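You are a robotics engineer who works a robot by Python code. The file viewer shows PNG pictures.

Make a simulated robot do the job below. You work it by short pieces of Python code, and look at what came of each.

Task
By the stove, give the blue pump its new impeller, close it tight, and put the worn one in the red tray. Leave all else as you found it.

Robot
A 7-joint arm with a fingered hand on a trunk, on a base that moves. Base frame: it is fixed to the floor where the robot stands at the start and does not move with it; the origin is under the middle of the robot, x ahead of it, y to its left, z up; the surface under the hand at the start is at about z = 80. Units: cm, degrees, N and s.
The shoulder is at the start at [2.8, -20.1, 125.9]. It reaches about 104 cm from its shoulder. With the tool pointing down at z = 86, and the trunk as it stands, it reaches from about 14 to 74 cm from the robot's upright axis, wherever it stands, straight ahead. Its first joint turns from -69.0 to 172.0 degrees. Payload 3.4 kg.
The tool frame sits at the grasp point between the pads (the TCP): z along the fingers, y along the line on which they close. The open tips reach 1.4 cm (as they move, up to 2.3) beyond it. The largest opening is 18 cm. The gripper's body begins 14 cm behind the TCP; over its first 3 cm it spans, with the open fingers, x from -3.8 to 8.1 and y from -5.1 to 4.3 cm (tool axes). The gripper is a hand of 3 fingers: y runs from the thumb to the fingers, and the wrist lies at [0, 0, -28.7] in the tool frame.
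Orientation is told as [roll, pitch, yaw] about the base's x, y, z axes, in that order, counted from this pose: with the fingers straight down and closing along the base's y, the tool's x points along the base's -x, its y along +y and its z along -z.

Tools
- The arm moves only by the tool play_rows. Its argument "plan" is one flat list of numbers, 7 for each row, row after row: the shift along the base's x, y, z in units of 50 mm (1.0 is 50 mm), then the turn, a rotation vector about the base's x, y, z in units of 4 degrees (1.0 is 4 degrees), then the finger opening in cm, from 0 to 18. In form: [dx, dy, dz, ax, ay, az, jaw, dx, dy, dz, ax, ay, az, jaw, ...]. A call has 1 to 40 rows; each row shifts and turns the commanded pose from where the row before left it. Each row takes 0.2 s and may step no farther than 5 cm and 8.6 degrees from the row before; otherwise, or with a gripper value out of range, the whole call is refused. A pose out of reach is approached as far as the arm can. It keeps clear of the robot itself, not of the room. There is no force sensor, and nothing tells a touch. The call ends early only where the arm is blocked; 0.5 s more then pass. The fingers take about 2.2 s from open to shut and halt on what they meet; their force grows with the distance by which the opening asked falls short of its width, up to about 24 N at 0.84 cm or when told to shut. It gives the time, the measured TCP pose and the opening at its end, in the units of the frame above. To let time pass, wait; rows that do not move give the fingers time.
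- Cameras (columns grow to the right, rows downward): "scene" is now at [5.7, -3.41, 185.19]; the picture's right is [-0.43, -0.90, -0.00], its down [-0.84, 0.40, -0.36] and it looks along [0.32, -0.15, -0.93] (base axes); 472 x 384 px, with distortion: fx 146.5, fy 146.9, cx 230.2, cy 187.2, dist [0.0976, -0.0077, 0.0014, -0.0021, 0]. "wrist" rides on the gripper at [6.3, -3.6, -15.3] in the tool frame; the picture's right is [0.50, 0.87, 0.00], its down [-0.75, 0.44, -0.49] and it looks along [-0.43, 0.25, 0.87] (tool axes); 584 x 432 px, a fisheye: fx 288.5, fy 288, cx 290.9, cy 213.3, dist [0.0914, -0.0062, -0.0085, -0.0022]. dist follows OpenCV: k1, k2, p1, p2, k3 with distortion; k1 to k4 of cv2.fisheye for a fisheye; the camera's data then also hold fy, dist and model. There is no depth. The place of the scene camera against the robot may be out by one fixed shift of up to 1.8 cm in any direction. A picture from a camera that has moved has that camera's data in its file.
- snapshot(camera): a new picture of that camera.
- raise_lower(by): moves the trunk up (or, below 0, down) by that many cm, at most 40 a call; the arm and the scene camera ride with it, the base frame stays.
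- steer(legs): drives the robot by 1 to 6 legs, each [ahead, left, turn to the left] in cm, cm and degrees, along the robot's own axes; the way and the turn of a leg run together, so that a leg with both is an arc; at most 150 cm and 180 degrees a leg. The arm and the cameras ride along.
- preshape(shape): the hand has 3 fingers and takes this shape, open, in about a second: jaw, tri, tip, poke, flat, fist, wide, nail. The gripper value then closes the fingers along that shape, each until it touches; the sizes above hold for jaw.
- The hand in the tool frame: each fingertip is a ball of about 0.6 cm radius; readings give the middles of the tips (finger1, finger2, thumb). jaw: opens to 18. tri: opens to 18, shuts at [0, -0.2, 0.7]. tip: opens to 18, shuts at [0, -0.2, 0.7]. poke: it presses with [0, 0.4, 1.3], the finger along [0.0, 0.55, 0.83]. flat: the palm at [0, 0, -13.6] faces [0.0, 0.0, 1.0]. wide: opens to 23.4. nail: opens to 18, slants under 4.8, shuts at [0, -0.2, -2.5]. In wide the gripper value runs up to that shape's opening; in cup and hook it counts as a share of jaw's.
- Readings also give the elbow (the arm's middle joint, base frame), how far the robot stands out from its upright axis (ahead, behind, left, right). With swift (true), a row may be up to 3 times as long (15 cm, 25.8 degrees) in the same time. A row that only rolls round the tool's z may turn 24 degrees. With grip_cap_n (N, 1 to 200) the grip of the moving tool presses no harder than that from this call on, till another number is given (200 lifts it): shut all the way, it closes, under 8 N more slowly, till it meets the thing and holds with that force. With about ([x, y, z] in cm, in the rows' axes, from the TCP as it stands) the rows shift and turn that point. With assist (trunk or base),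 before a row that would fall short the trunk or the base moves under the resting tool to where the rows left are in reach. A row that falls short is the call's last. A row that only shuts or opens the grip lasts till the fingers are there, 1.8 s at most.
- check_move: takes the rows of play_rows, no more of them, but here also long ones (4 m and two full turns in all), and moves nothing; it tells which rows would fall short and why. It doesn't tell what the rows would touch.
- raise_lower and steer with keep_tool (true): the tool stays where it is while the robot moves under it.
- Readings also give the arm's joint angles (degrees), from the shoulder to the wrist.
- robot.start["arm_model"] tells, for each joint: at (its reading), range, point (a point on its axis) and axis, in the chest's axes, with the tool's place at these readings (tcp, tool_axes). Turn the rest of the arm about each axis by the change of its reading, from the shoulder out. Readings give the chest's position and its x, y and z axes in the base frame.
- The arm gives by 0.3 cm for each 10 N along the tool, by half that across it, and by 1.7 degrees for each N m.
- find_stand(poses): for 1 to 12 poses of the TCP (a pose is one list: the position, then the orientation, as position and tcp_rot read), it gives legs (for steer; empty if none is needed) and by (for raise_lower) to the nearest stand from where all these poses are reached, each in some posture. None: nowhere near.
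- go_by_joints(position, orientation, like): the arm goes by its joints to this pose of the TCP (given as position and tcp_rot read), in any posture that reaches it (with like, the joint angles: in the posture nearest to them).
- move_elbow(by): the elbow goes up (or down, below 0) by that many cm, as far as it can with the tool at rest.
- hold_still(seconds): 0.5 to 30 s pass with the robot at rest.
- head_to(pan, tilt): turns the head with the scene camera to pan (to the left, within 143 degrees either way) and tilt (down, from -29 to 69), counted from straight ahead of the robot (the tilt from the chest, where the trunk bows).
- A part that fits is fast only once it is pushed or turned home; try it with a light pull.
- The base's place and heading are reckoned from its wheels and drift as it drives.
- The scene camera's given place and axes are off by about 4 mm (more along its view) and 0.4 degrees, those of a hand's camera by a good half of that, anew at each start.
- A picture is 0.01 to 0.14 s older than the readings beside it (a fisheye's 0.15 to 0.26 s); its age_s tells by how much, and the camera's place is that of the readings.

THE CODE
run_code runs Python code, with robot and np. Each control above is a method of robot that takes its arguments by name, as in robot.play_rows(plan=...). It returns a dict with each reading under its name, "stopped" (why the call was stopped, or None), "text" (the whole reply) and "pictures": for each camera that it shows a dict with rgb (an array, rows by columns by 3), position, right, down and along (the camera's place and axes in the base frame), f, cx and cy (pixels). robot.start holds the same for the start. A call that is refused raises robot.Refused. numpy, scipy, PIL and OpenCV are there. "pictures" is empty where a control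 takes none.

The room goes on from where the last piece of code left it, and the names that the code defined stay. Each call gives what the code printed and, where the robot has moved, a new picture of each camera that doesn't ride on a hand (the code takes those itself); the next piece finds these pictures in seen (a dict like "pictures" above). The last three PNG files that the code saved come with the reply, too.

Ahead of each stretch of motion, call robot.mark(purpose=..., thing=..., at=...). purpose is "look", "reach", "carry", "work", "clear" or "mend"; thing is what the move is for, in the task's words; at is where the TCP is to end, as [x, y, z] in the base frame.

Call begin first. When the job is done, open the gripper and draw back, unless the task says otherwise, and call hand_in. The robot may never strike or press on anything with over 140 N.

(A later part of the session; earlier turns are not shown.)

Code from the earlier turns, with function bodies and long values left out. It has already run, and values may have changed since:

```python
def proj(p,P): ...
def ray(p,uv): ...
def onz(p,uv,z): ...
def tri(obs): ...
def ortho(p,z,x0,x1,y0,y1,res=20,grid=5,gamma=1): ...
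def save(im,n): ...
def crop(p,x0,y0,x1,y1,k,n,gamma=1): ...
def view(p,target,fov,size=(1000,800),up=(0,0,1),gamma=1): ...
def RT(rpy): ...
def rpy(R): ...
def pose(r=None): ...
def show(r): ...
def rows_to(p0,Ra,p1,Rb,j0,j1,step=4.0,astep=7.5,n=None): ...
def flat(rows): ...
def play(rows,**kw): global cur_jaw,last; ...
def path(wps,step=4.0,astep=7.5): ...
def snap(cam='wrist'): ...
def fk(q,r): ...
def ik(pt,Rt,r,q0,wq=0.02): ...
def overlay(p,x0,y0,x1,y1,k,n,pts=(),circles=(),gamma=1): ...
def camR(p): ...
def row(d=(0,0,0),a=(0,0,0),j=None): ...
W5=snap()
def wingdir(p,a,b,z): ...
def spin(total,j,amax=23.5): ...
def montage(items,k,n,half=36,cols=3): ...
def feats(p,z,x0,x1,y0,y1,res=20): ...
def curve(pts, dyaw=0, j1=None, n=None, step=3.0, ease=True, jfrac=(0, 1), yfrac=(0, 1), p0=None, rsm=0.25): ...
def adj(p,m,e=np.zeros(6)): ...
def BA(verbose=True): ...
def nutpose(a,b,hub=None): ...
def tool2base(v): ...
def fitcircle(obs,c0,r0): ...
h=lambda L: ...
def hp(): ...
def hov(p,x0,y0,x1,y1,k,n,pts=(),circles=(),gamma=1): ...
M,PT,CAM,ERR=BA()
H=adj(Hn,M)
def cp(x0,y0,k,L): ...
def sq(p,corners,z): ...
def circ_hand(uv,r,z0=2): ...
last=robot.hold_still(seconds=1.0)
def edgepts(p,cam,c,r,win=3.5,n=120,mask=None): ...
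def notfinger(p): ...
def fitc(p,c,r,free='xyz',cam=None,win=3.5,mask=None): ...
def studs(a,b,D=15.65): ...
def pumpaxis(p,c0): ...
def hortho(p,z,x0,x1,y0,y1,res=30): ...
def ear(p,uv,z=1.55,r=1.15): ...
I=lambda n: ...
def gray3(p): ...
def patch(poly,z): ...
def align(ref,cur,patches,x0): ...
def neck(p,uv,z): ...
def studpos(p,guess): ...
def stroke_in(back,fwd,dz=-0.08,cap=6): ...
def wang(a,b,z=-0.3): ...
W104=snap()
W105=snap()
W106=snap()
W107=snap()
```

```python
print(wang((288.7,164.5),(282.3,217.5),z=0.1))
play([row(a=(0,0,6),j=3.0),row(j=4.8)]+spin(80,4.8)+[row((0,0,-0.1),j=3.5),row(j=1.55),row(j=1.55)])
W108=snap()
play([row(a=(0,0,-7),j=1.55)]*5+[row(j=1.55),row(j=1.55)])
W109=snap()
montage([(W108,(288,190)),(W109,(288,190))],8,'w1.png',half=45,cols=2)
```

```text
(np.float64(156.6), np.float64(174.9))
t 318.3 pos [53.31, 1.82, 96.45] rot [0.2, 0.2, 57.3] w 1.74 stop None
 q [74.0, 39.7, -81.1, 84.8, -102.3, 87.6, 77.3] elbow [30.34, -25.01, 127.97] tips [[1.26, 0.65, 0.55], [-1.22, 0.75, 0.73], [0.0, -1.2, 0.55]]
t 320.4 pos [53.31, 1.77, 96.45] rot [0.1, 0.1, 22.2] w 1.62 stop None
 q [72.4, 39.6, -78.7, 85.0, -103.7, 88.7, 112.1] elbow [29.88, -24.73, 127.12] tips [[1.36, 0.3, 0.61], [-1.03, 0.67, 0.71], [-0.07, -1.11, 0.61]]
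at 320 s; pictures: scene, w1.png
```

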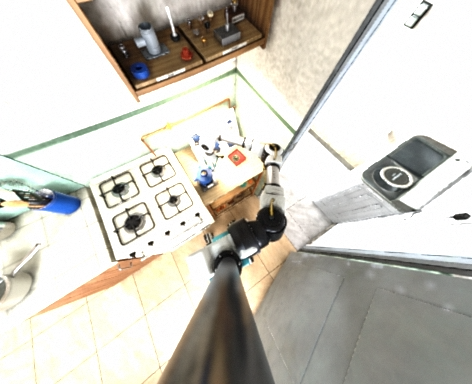

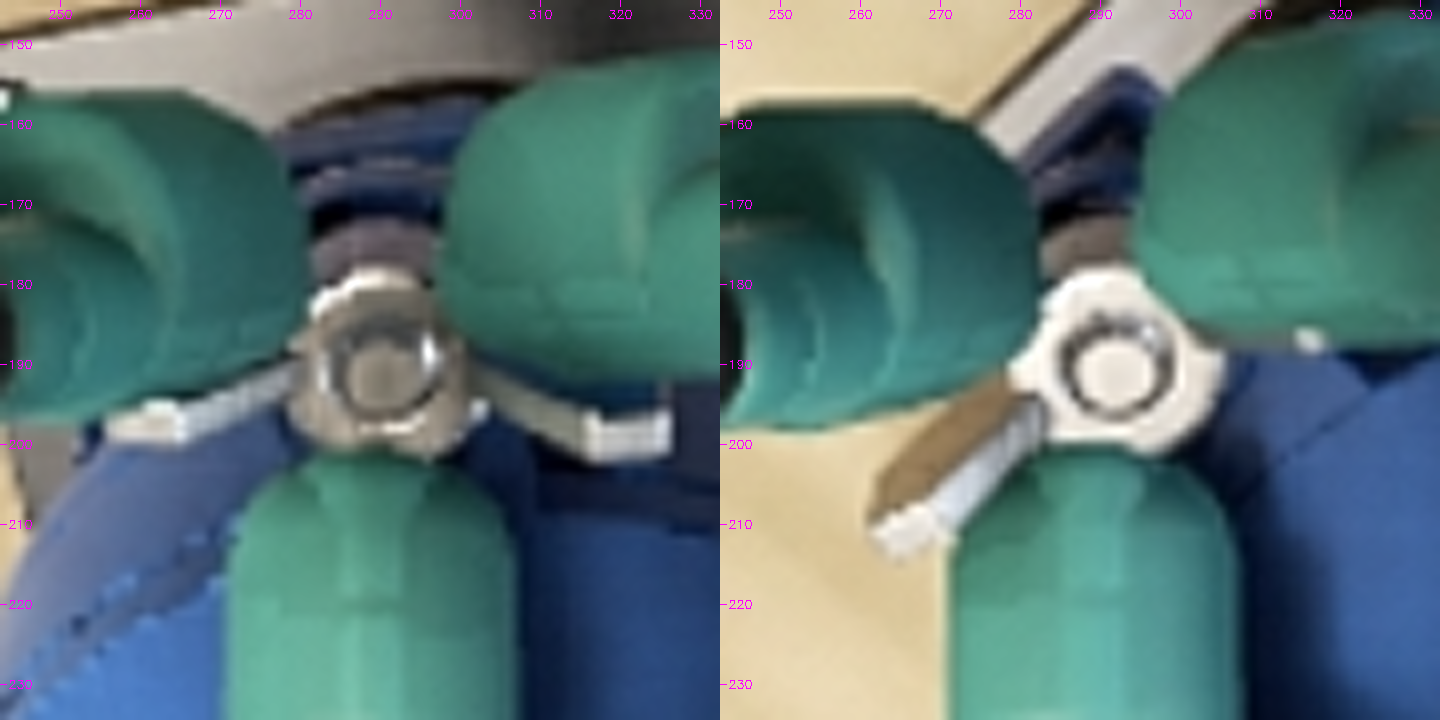

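```python
def wang1(tip,hub,z=-0.1):
    A=onz(H,[tip],z)[0];B=onz(H,[hub],z+1.0)[0]; t=np.degrees(np.arctan2(*(B-A)[[1,0]]))%180
    return round(t,1),round((last['tcp_rot'][2]+180-t)%180,1)
print(wang1((266,210.7),(291.7,189.7)))
play([row(a=(0,0,-6),j=1.55)]*4+[row(j=1.55),row(j=1.55)])
W110=snap()
montage([(W109,(288,190)),(W110,(288,190))],8,'w1.png',half=45,cols=2)
```

```text
(np.float64(28.9), np.float64(173.3))
t 322.2 pos [53.16, 1.76, 96.35] rot [0.1, 0.2, -1.4] w 1.56 stop None
 q [71.3, 39.4, -76.9, 84.9, -104.6, 89.8, 135.5] elbow [29.86, -24.92, 126.4] tips [[1.32, -0.32, 0.61], [-1.17, 0.76, 0.64], [0.03, -1.16, 0.66]]
at 322 s; pictures: scene, w1.png
```

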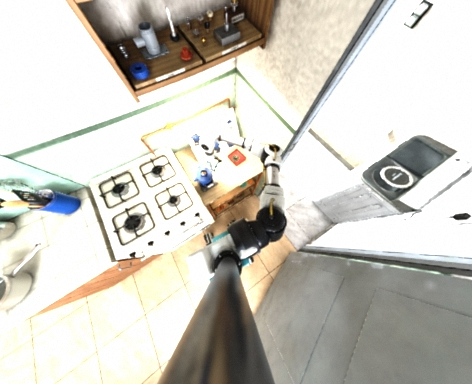

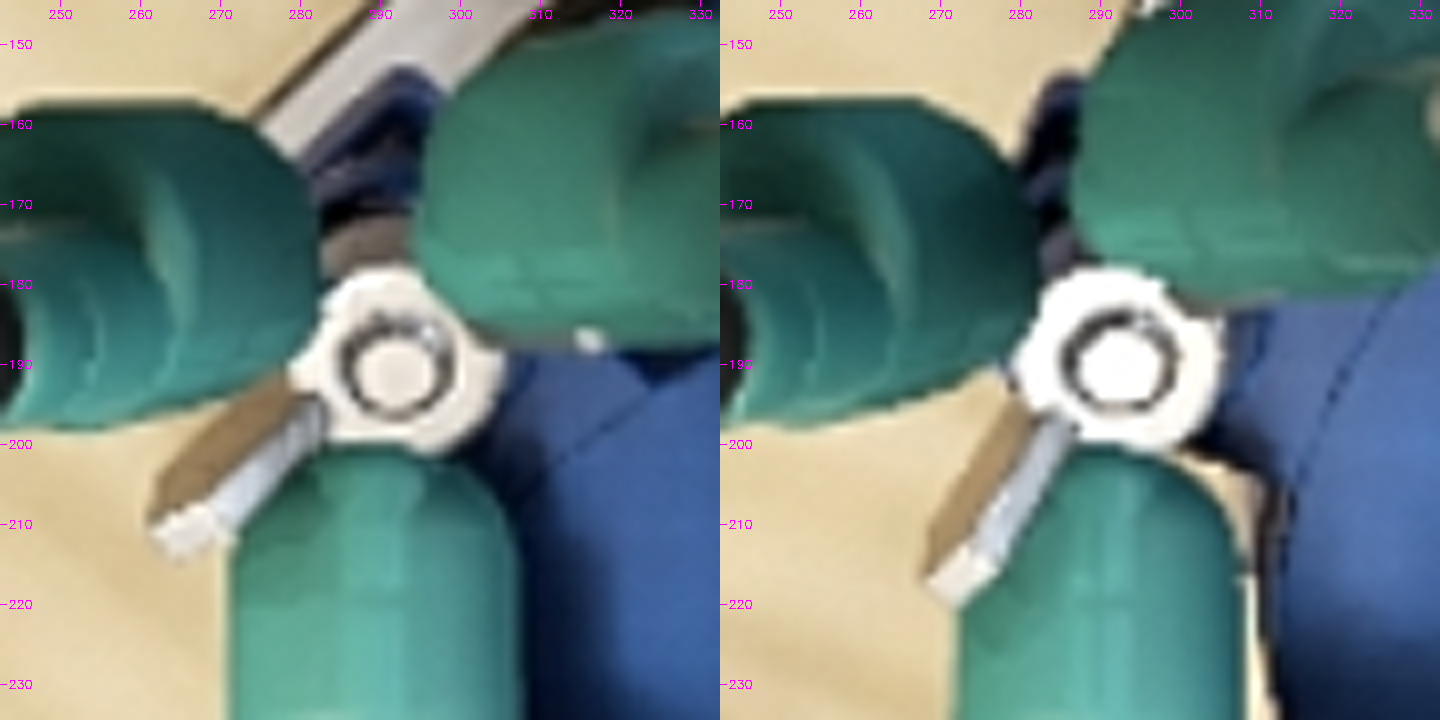

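```python
print(wang1((272.5,216.5),(292.3,189.5)))
play([row(a=(0,0,-6),j=1.55)]*4+[row(j=1.55),row(j=1.55)])
W111=snap()
montage([(W110,(288,190)),(W111,(288,190))],8,'w1.png',half=45,cols=2)
```

```text
(np.float64(11.7), np.float64(166.9))
t 324.1 pos [52.87, 1.57, 96.41] rot [-0.1, 0.4, -25.3] w 1.44 stop None
 q [70.0, 39.4, -75.1, 85.1, -105.5, 90.8, 159.1] elbow [29.56, -24.8, 126.2] tips [[1.46, -0.33, 0.67], [-1.31, 0.9, 0.71], [0.05, -1.38, 0.81]]
at 324 s; pictures: scene, w1.png
```

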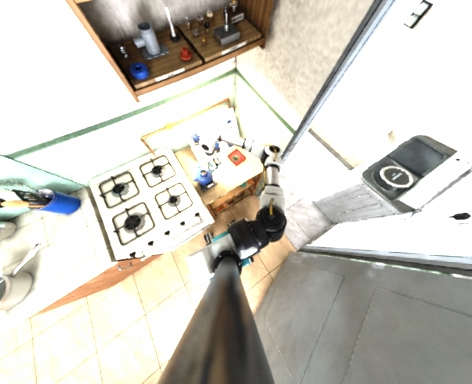

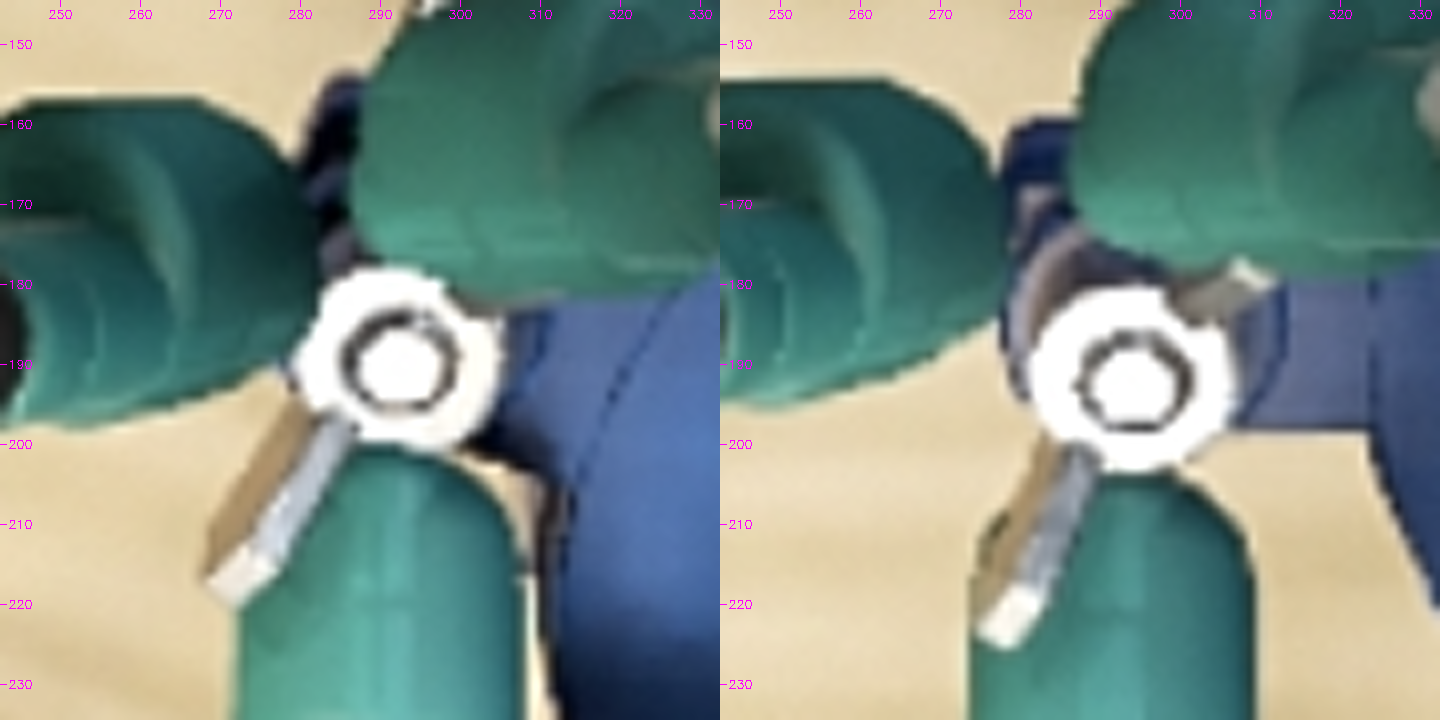

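```python
print(wang1((278.7,221.5),(294,191.8)))
play([row(a=(0,0,8),j=1.55)]*4+[row(a=(0,0,8),j=2.2),row(j=4.8),row(j=4.8)])
W112=snap()
montage([(W111,(288,190)),(W112,(288,190))],8,'w1.png',half=45,cols=2)
```

```text
(np.float64(1.2), np.float64(153.5))
t 326.8 pos [53.28, 1.91, 96.43] rot [0.3, 0.1, 14.3] w 4.79 stop None
 q [72.7, 39.8, -78.9, 85.1, -103.4, 88.6, 120.1] elbow [30.34, -24.99, 127.34] tips [[2.77, 1.61, 0.72], [-2.58, 1.55, 0.76], [-0.03, -2.99, 0.83]]
at 327 s; pictures: scene, w1.png
```

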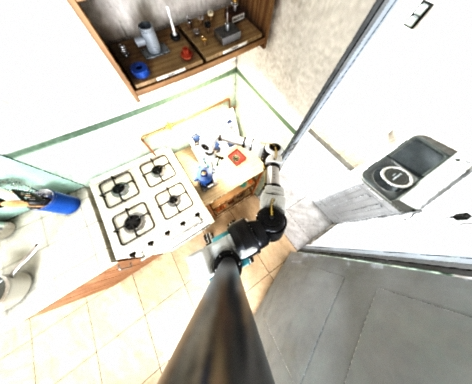

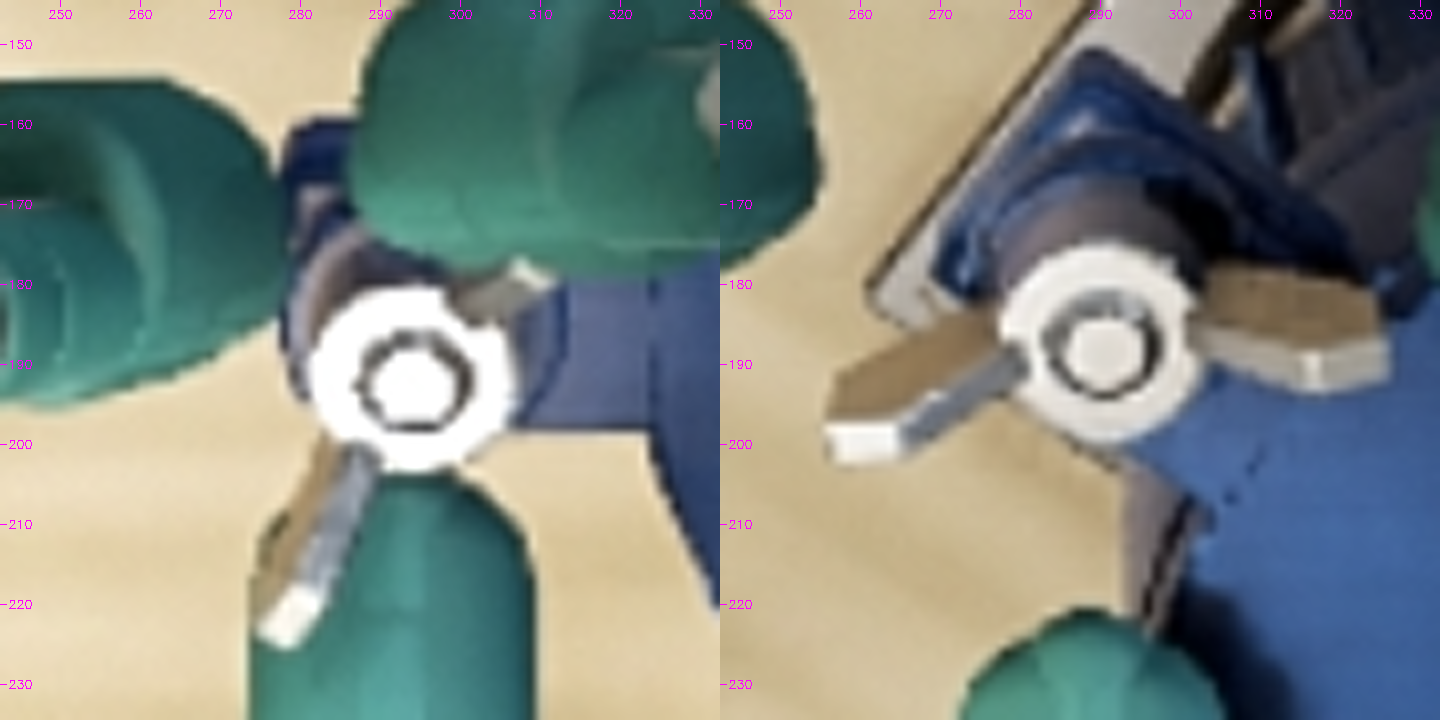

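```python
W=snap(); 
crop(W,200,110,380,280,5,'/tmp/a.png')
save(W['rgb'],'/tmp/b.png')
print(wang((260.3,200),(320.5,190.3)))
```

```text
(np.float64(49.7), np.float64(144.6))
at 327 s; pictures: a.png, b.png
```

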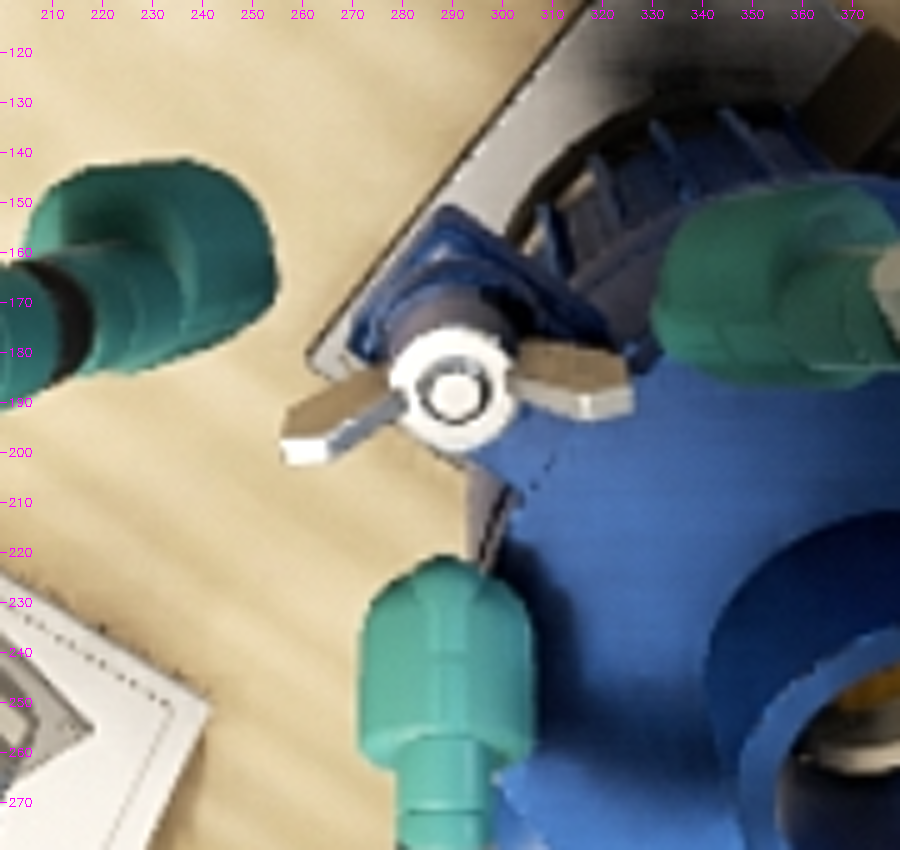

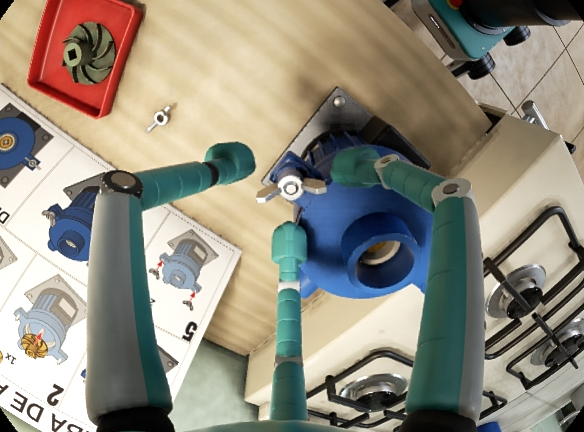

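```python
robot.mark(purpose="work",thing="right wing nut of the pump",at=[53.3,1.9,96.5])
play(spin(72,4.8)+[row((0,0,0.05),j=1.55),row(j=1.55)],grip_cap_n=24)
Wa=snap(); la=last
play([row(a=(0,0,-7),j=1.55) for _ in range(5)]+[row(j=1.55),row(j=1.55)])
Wb=snap(); lb=last
montage([(Wa,(289,191)),(Wb,(289,191))],6,'/tmp/a.png',half=55,cols=2)
print(la['fingertips'],lb['fingertips'])
```

```text
t 329.5 pos [53.23, 2.09, 96.66] rot [0.1, 0.0, 86.5] w 1.36 stop None
 q [75.0, 39.8, -82.1, 85.3, -101.7, 87.2, 48.8] elbow [30.28, -25.13, 128.01] tips [[1.28, 0.77, 0.7], [-1.31, 0.71, 0.78], [-0.02, -1.36, 0.76]]
t 331.6 pos [53.49, 2.43, 96.58] rot [-0.1, -0.3, 51.7] w 1.6 stop None
 q [73.4, 39.7, -79.7, 85.3, -103.0, 87.9, 82.9] elbow [30.17, -25.07, 127.21] tips [[1.48, 0.76, 0.77], [-0.67, 0.39, 0.61], [-0.06, -1.43, 0.65]]
[[1.28, 0.77, 0.7], [-1.31, 0.71, 0.78], [-0.02, -1.36, 0.76]] [[1.48, 0.76, 0.77], [-0.67, 0.39, 0.61], [-0.06, -1.43, 0.65]]
at 332 s; pictures: scene, a.png
```

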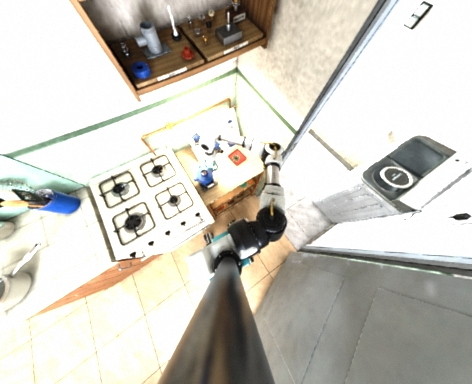

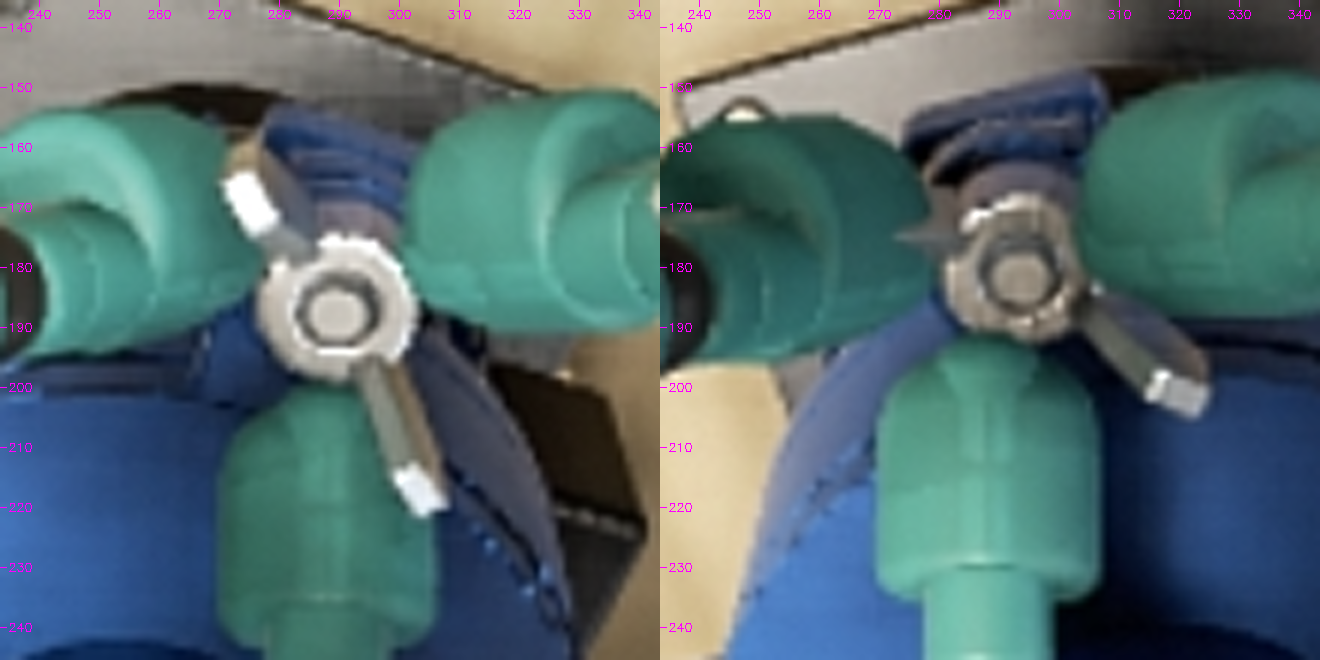

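```python
sv=last
last=la; print(wang((275,169),(303,217)), wang1((303,217),(289.5,187.5)))
last=lb; print(wang1((319.5,201),(293.8,181)))
last=sv
print(onz(H,[(289.5,187.5),(293.8,181)],0.75))
print(last['text'])
```

```text
(np.float64(122.2), np.float64(144.3)) (np.float64(121.4), np.float64(145.1))
(np.float64(89.4), np.float64(142.3))
[[ 0.18622784 -0.02794655  0.75      ]
 [ 0.68711286 -0.01897033  0.75      ]]
t: 331.6
position: [53.49, 2.43, 96.58]
tcp_rot: [-0.1, -0.3, 51.7]
gripper_width: 1.6
shape: jaw
fingertips: [[1.48, 0.76, 0.77], [-0.67, 0.39, 0.61], [-0.06, -1.43, 0.65]]
joint angles: [73.4, 39.7, -79.7, 85.3, -103.0, 87.9, 82.9]
elbow: [30.17, -25.07, 127.21]
joints allow a turn about the tool's z of: [90.0, -250.0]
trunk travel left (down, up): [-46.7, 7.6]
robot x, y, heading: [-2.75, 17.07, 0.1]
stands out: [65.4, 27.4, 26.3, 50.3]
chest position: [-1.85, 16.96, 136.03]
chest axes: [[1.0, 0.0026, -0.0075], [-0.0026, 1.0, 0.0015], [0.0075, -0.0015, 1.0]]
head pan, tilt: [-25.5, 68.8]
at 332 s; pictures: none, as the robot has not moved
```

```python
play([row(a=(0,0,-4),j=1.55) for _ in range(2)]+[row(j=1.55),row(j=1.55)])
Wc=snap(); lc=last
montage([(Wb,(289,191)),(Wc,(289,191))],6,'/tmp/a.png',half=55,cols=2)
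```

```text
t 333.0 pos [53.68, 2.39, 96.52] rot [0.2, -0.3, 43.8] w 1.69 stop None
 q [73.6, 39.6, -80.3, 84.9, -102.8, 87.5, 90.8] elbow [30.1, -25.06, 127.46] tips [[1.66, 0.85, 0.8], [-0.72, 0.46, 0.62], [-0.02, -1.37, 0.56]]
at 333 s; pictures: scene, a.png
```

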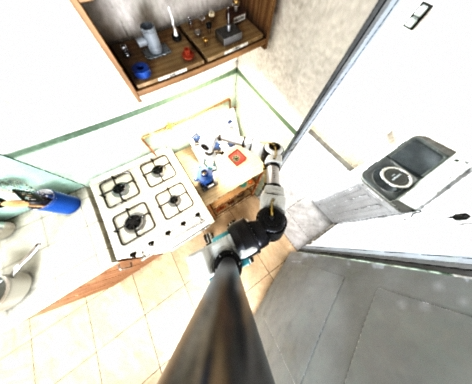

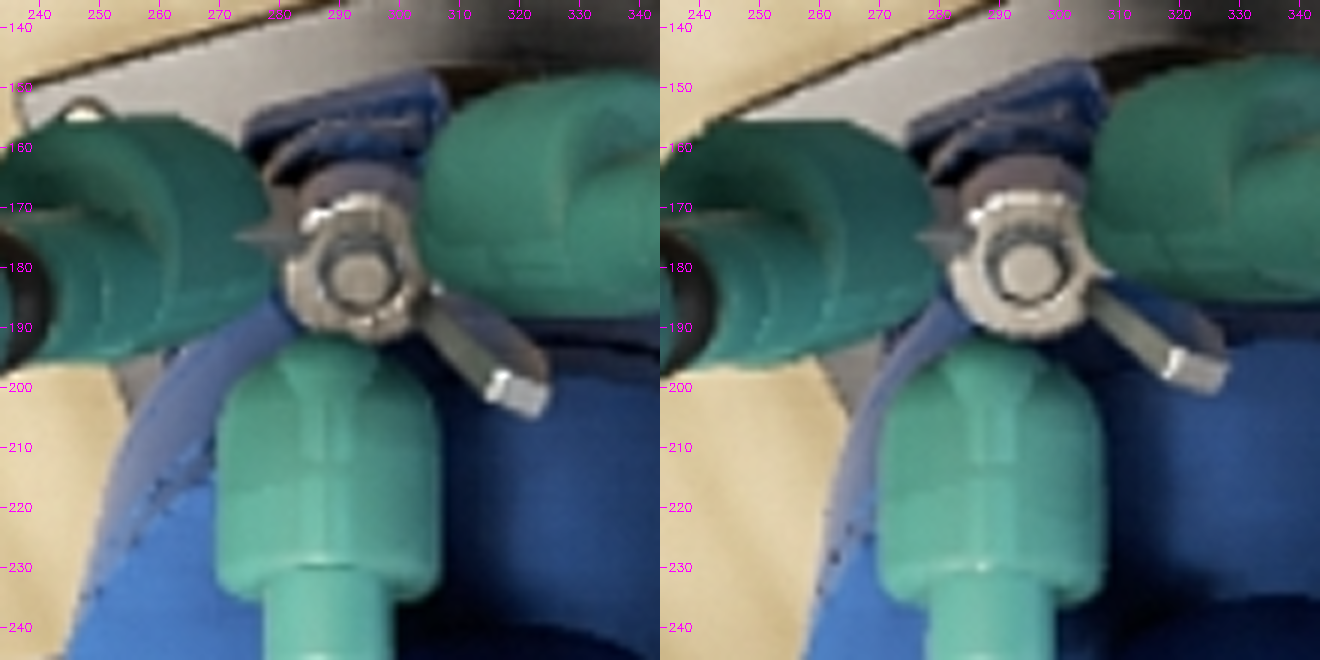

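```python
print(wang1((322.5,197.5),(294.8,179.8)), onz(H,[(294.8,179.8)],0.75))
# the other nut on the counter, from the picture taken with the open hand
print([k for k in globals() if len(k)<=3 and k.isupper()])
q=adj(W,M)
crop(W,140,95,185,140,16,'/tmp/a.png')
print(onz(q,[(160.5,117.5)],81.0))
```

```text
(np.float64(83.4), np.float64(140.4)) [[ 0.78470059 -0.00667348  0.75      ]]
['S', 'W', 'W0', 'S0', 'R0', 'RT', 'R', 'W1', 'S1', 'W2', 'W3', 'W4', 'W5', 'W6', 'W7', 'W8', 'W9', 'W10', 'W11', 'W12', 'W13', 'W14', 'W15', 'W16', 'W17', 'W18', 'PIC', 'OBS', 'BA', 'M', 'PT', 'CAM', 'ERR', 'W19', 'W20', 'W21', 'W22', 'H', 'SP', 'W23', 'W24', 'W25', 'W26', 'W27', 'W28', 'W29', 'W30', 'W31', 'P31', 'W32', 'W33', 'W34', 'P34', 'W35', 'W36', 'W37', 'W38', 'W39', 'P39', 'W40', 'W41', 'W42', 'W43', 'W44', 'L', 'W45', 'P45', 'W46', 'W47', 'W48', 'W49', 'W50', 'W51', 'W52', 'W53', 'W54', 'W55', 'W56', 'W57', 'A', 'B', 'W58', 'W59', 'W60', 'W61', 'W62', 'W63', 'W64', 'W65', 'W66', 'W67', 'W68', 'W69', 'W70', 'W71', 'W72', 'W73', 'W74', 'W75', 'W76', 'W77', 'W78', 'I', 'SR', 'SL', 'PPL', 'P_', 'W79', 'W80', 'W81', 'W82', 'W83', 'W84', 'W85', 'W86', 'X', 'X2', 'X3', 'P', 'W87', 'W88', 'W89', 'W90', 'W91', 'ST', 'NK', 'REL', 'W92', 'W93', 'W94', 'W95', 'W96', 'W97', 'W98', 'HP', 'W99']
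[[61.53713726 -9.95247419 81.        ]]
at 333 s; pictures: a.png
```

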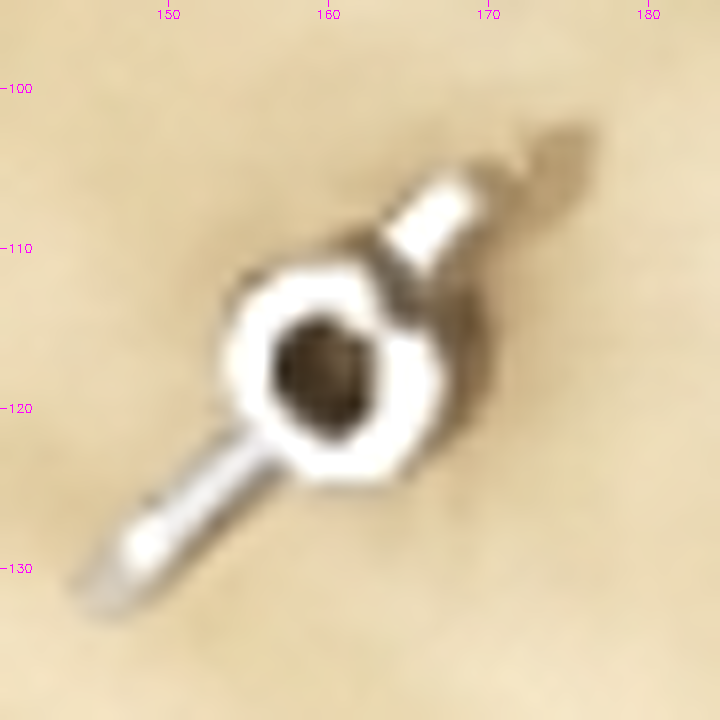

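```python
A_,B_=onz(q,[(168,107),(148.3,128.7)],81.95); print(A_,B_,np.degrees(np.arctan2(*(B_-A_)[[1,0]]))%180, onz(q,[(159.8,118)],80.95))
robot.mark(purpose="clear",thing="right wing nut of the pump",at=[53.3,2.0,98.5])
r1=[row(a=(0,0,10),j=1.55),row(a=(0,0,20),j=1.8),row(a=(0,0,14),j=3.2),row((0,0,0.6),(0,0,5),j=4.0)]
p0=np.array([53.25,2.05,97.2]); y0=43.8+49
cur_jaw=4.0
r2=curve([(53.25,2.05,100.5),(59.5,-7,98.5),(61.55,-10.0,90),(61.55,-10.0,84.6)],dyaw=173-y0,j1=4.0,p0=p0,step=2.8,yfrac=(0.05,0.9))
print(len(r2)); print(robot.check_move(plan=flat(r1+r2))['text'])
cur_jaw=1.55
```

```text
[59.63917224 -9.75739688 81.95      ] [ 63.0907728  -10.14580839  81.95      ] 173.57946845225456 [[61.6602552  -9.99490313 80.95      ]]
12
every row is in reach
fingertips at the last pose, as now bent (base frame): [[63.1, -11.1, 83.8], [60.7, -10.5, 84.0], [61.7, -8.8, 84.0]]
at 333 s; pictures: scene
```

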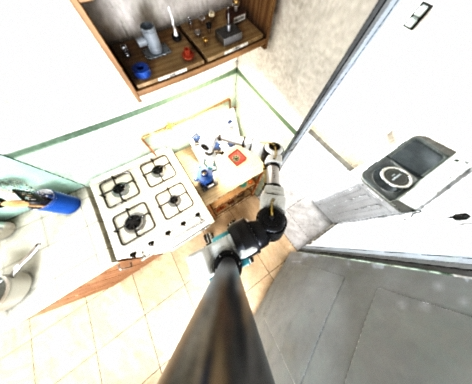

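```python
r1=[row(a=(0,0,10),j=1.55),row(a=(0,0,15),j=1.8),row(a=(0,0,8),j=3.0),row((0,0,0.5),j=4.0),row((0,0,1.2),j=4.0)]
p0=np.array([53.25,2.05,98.3]); y0=43.8+33
cur_jaw=4.0
r2=curve([(53.25,2.05,101),(59.5,-7,98.5),(61.65,-10.0,90),(61.65,-10.0,84.6)],dyaw=173.5-y0,j1=4.0,p0=p0,step=2.6,yfrac=(0.05,0.95))
play(r1)
robot.mark(purpose="reach",thing="second wing nut on the counter",at=[61.65,-10.0,81.3])
play(r2+[row(j=4.0)])
W113=snap()
hov(W113,229,111,349,231,7,'/tmp/a.png',pts=[(0,0,3.7)])
save(W113['rgb'],'/tmp/b.png')
```

```text
t 334.6 pos [53.16, 2.0, 98.17] rot [0.2, -0.2, 76.4] w 3.88 stop None
 q [75.6, 39.9, -81.2, 85.7, -101.2, 88.4, 58.8] elbow [30.29, -25.24, 128.8] tips [[2.26, 1.29, 0.66], [-2.23, 1.29, 0.83], [0.01, -2.58, 0.76]]
t 337.7 pos [61.61, -10.09, 84.7] rot [-0.1, -0.2, 173.2] w 3.88 stop None
 q [68.4, 36.8, -84.6, 54.2, -100.1, 73.6, -64.9] elbow [29.87, -23.26, 124.48] tips [[2.26, 1.29, 0.66], [-2.23, 1.29, 0.83], [0.01, -2.58, 0.76]]
at 338 s; pictures: scene, a.png, b.png
```

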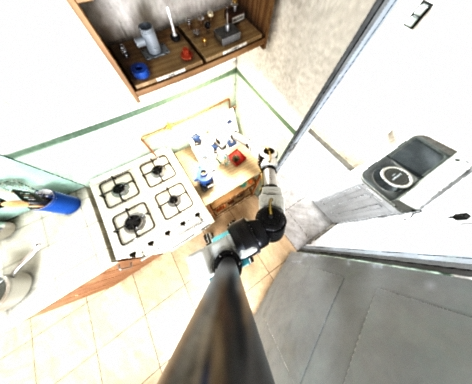

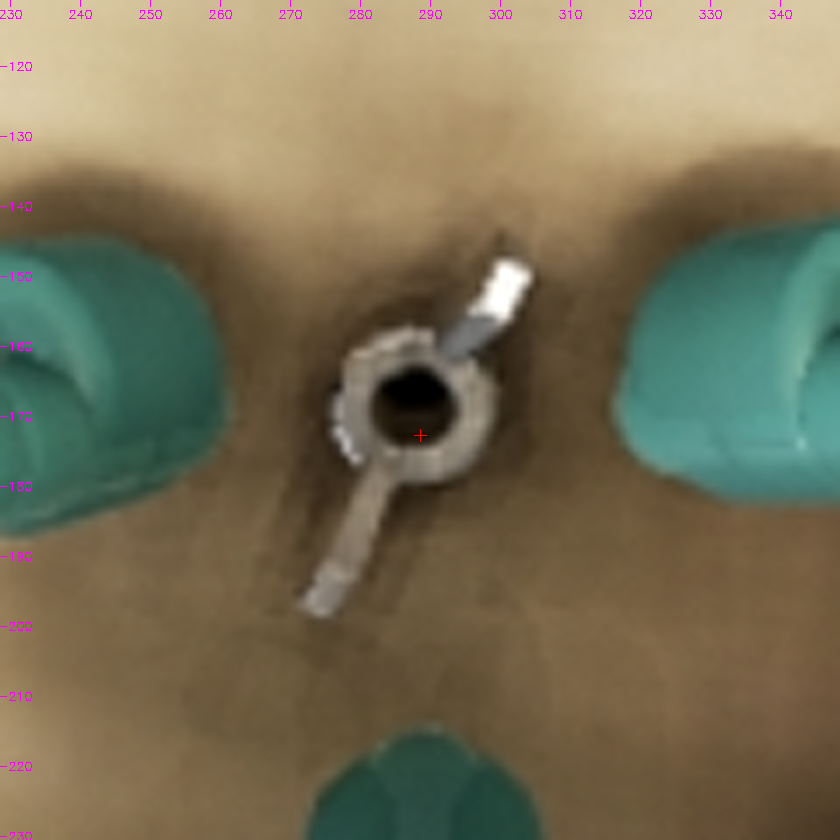

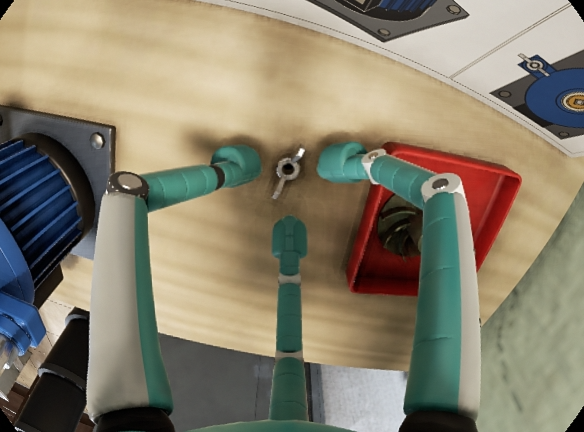

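```python
print(nutpose((301,151.5),(274.8,195),(287.8,168.7)))
c=onz(H,[(287.8,168.7)],3.75)[0]; print(c, tool2base(c), wang((301,151.5),(274.8,195),2.75))
print(pose()[1]@np.array([c[0],c[1],0]))
```

```text
{'wingz': np.float64(2.54), 'c': array([ 0.28, -0.24]), 'ang': np.float64(179.3), 'hub': array([ 0.28, -0.23,  3.54])}
[ 0.21672159 -0.19237043  3.75      ] [ 0.22575142  0.17340507 -3.75039219] (np.float64(179.3), np.float64(173.9))
[ 0.23797431  0.16535623 -0.00042075]
at 338 s; pictures: none, as the robot has not moved
```

```python
d=np.array([0.25,0.18,0])
play([row(d+[0,0,-1.2],j=3.4),row((0,0,-1.4),j=3.0),row((0,0,-0.75),j=2.8),row(j=2.8)])
W114=snap()
play([row(j=0),row(j=0)],grip_cap_n=6)
W115=snap()
robot.mark(purpose="carry",thing="second wing nut to the left stud",at=[51.15,17.5,96.5])
play([row((0,0,0.5),j=0),row((0,0,0.8),j=0),row((0,0,1.2),j=0),row(j=0)])
W116=snap()
montage([(W114,(289,191)),(W115,(289,191)),(W116,(289,191))],6,'/tmp/a.png',half=42,cols=3)
```

```text
t 338.8 pos [61.81, -9.92, 81.46] rot [-0.1, -0.3, 173.2] w 2.73 stop None
 q [66.0, 34.2, -84.6, 49.1, -100.1, 70.8, -67.3] elbow [30.41, -22.07, 122.74] tips [[1.73, 0.97, 0.66], [-1.68, 1.05, 0.64], [0.03, -1.99, 0.68]]
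t 339.8 pos [61.93, -9.9, 81.44] rot [-0.1, -0.2, 173.1] w 1.26 stop None
 q [66.0, 34.2, -84.6, 49.1, -100.1, 70.7, -67.3] elbow [30.45, -22.09, 122.92] tips [[1.11, 0.74, 0.69], [-1.12, 0.77, 0.72], [-0.04, -1.16, 0.75]]
t 341.0 pos [61.67, -9.93, 83.76] rot [0.0, -0.2, 173.1] w 1.33 stop None
 q [67.7, 35.9, -84.6, 52.7, -100.2, 72.8, -65.5] elbow [30.29, -22.73, 123.84] tips [[1.11, 0.74, 0.69], [-1.12, 0.77, 0.72], [-0.04, -1.16, 0.75]]
at 341 s; pictures: scene, a.png
```

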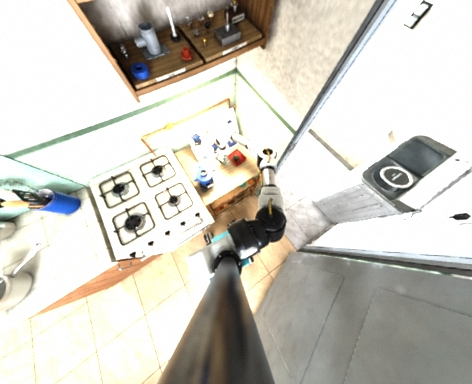

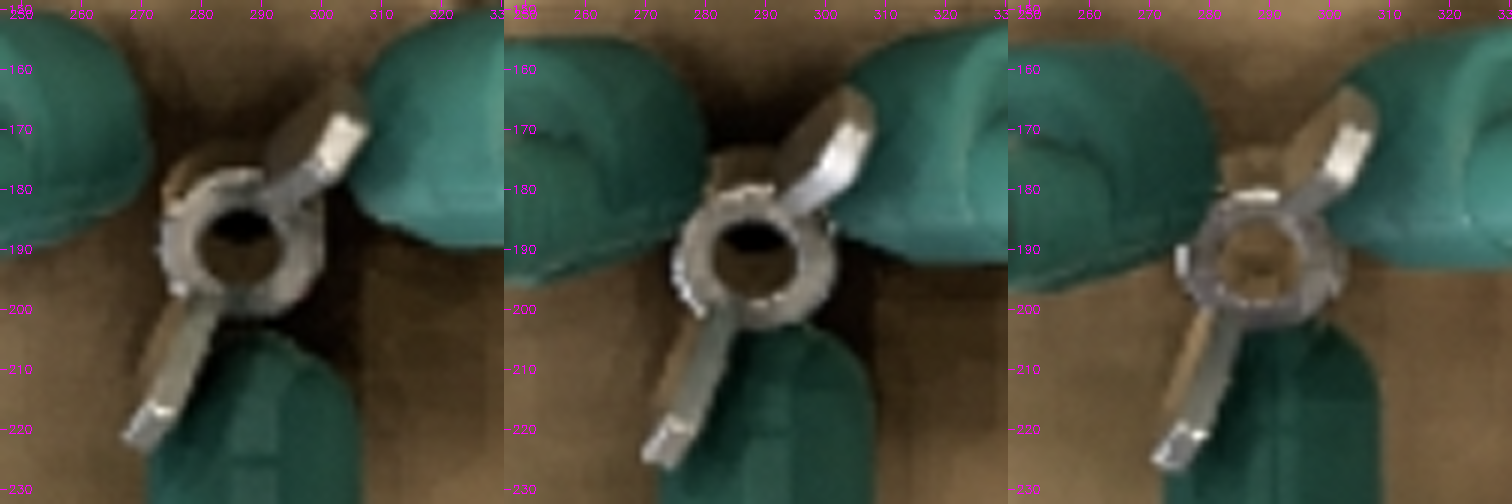

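```python
r=curve([(61.0,-9.0,101.5),(56,5,103.5),(51.15,17.5,103),(51.15,17.5,100.2)],dyaw=295-173.2,j1=0,step=3.2,p0=np.array([61.75,-9.9,83.8]),yfrac=(0.02,0.92))
print(len(r)); ck=robot.check_move(plan=flat(r+[row((0,0,-3.7),j=0)]+spin(-300,0)))['text']; print(ck)
if ck.startswith('every'):
    play(r+[row(j=0)])
    W117=snap()
    hov(W117,229,111,349,231,7,'/tmp/a.png',pts=[(0,0,5.0)])
    save(W117['rgb'],'/tmp/b.png')
```

```text
17
every row is in reach
fingertips at the last pose, as now bent (base frame): [[50.2, 18.3, 95.7], [52.4, 18.2, 95.7], [51.2, 16.3, 95.7]]
t 345.0 pos [51.38, 17.57, 100.2] rot [0.1, 0.0, -65.3] w 1.34 stop None
 q [81.9, 22.3, -88.1, 82.1, -97.8, 87.7, -144.6] elbow [36.01, -14.4, 130.89] tips [[0.98, 0.66, 0.72], [-1.08, 0.7, 0.77], [-0.04, -1.16, 0.75]]
at 345 s; pictures: scene, a.png, b.png
```

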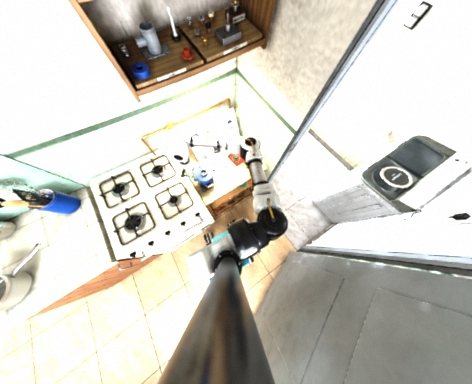

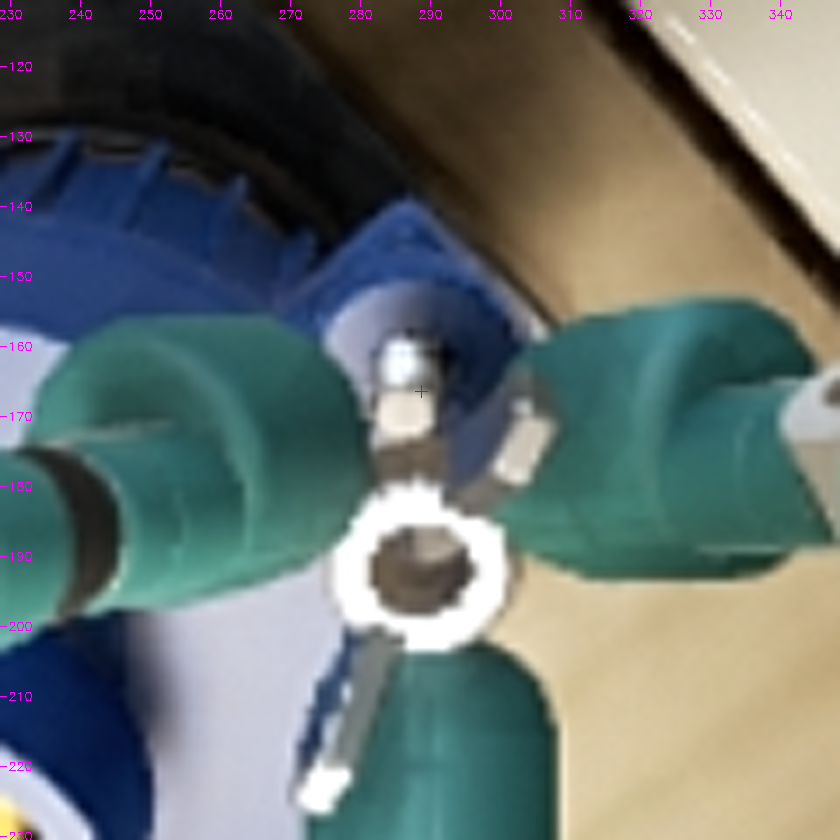

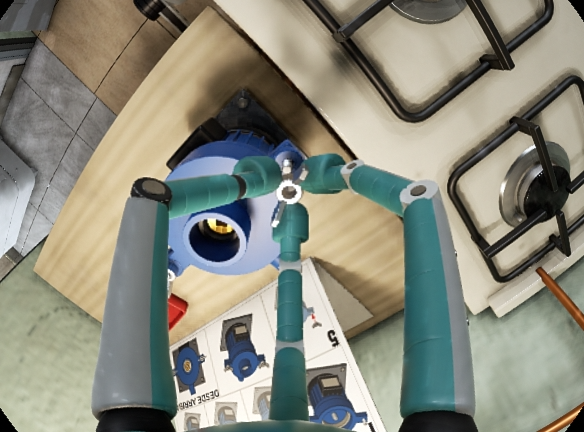

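```python
n=neck(W117,(214.5,243),3.3); print(n)
zs=n[0][2]+1.67
st=onz(H,[(286.3,169.3)],zs)[0]; nb=onz(H,[(288.6,192.2)],0.5)[0]
print(st,np.linalg.norm((st-n[0][:3])[:2]),nb, tool2base(st-nb))
hov(W117,170,140,330,290,6,'/tmp/a.png',pts=[st],circles=[(n[0][:3],2.05)])
```

```text
(array([-7.675, -2.39 ,  3.094,  2.05 ]), 118, 0.007)
[-0.20841324 -0.08490342  4.764     ] 7.81430662747443 [-0.01332038  0.02550772  0.5       ] [-0.01202519 -0.22027077 -4.26418621]
at 345 s; pictures: a.png
```

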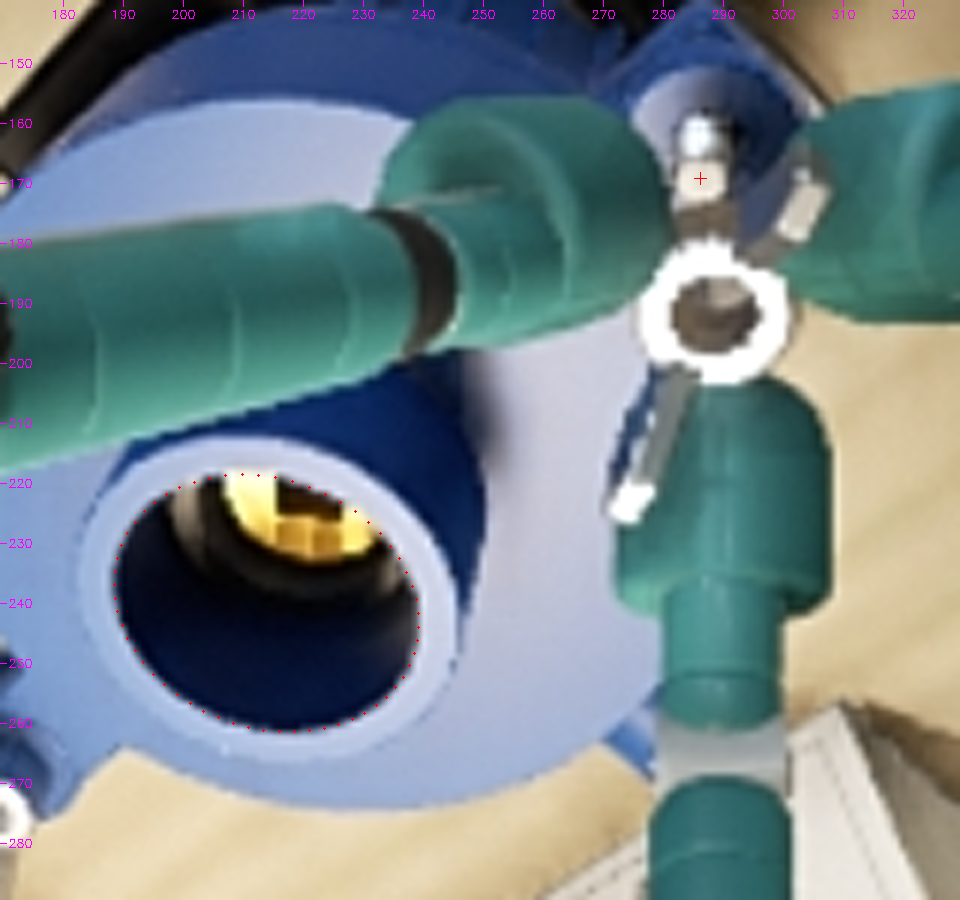

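```python
RELL=st-n[0][:3]
play([row((-0.01,-0.22,-1.3),j=0),row((0,0,-1.1),j=0),row((0,0,-0.5),j=0),row(j=0),row(j=0)])
W118=snap()
n2=neck(W118,(203,268),0.2); print(n2)
s2=n2[0][:3]+RELL; print(s2)
hov(W118,264,166,314,216,16,'/tmp/a.png',pts=[s2],gamma=0.8)
hov(W118,160,160,330,310,6,'/tmp/b.png',pts=[s2],circles=[(n2[0][:3],2.05)])
```

```text
t 346.3 pos [51.16, 17.28, 97.39] rot [0.1, -0.1, -65.5] w 1.4 stop None
 q [79.8, 22.4, -89.2, 81.5, -99.4, 85.5, -145.1] elbow [35.82, -14.74, 129.69] tips [[1.02, 0.65, 0.62], [-1.2, 0.57, 0.65], [0.0, -1.28, 0.67]]
(array([-7.604, -2.311, -0.349,  2.05 ]), 53, 0.045)
[-0.13741324 -0.00590342  1.321     ]
at 346 s; pictures: scene, a.png, b.png
```

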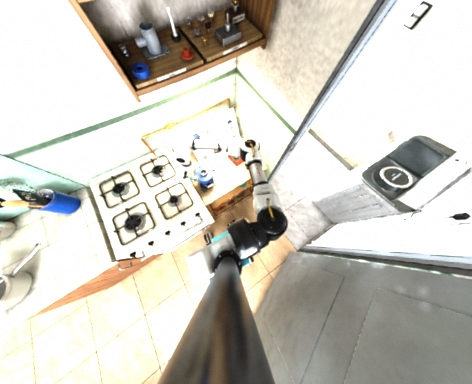

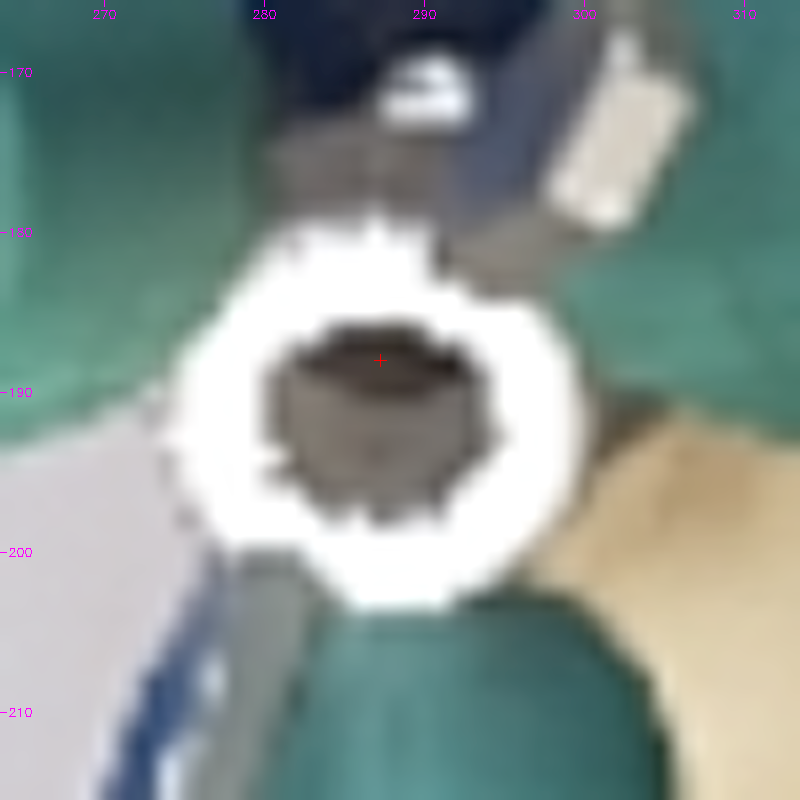

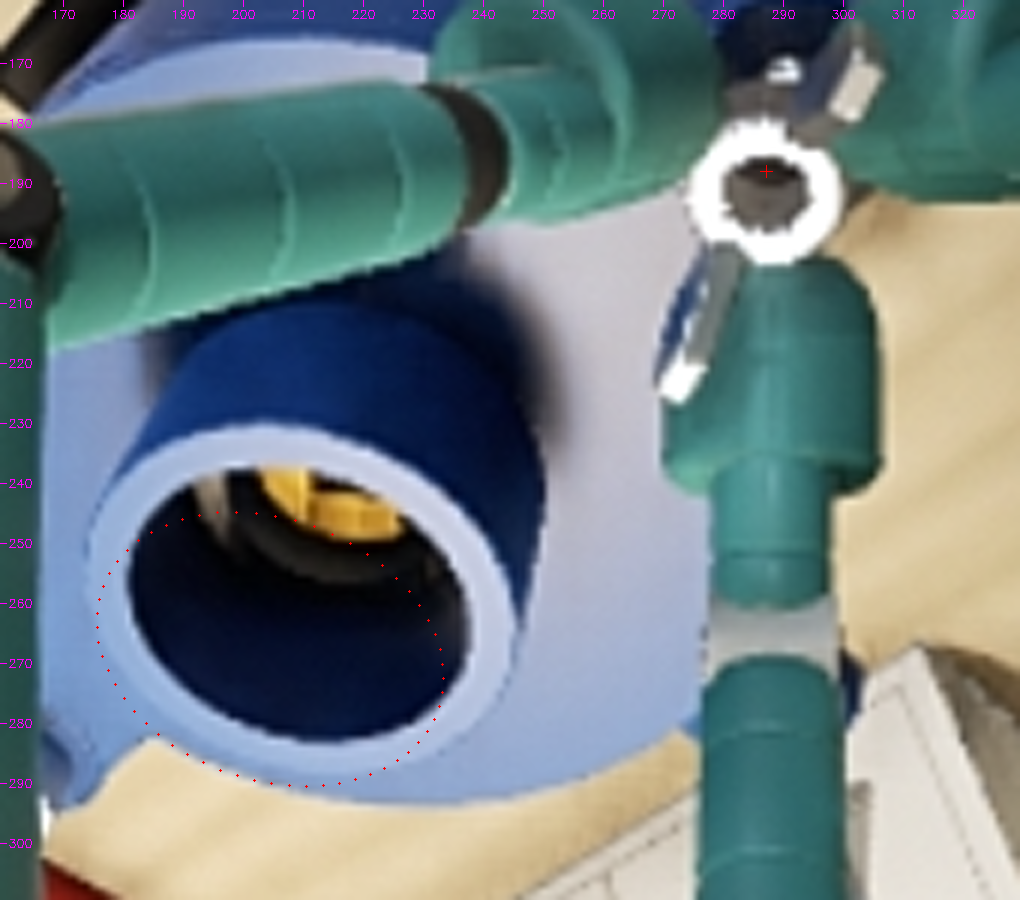

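```python
n2=neck(W118,(209,260),0.25); print(n2)
s2=n2[0][:3]+RELL; nb=onz(H,[(287.4,191.8)],0.5)[0]; print(s2,nb,tool2base(s2-nb))
hov(W118,160,160,330,310,6,'/tmp/b.png',pts=[s2],circles=[(n2[0][:3],2.05)])
hov(W118,264,166,314,216,16,'/tmp/a.png',pts=[s2],circles=[(nb,0.39),(nb+[0,0,0.95],0.39)],gamma=0.8)
```

```text
(array([-7.317, -2.204,  0.243,  2.05 ]), 120, 0.007)
[0.14958676 0.10109658 1.913     ] [-0.02652355 -0.05037753  0.5       ] [ 0.06807033  0.22184753 -1.41303869]
at 346 s; pictures: b.png, a.png
```

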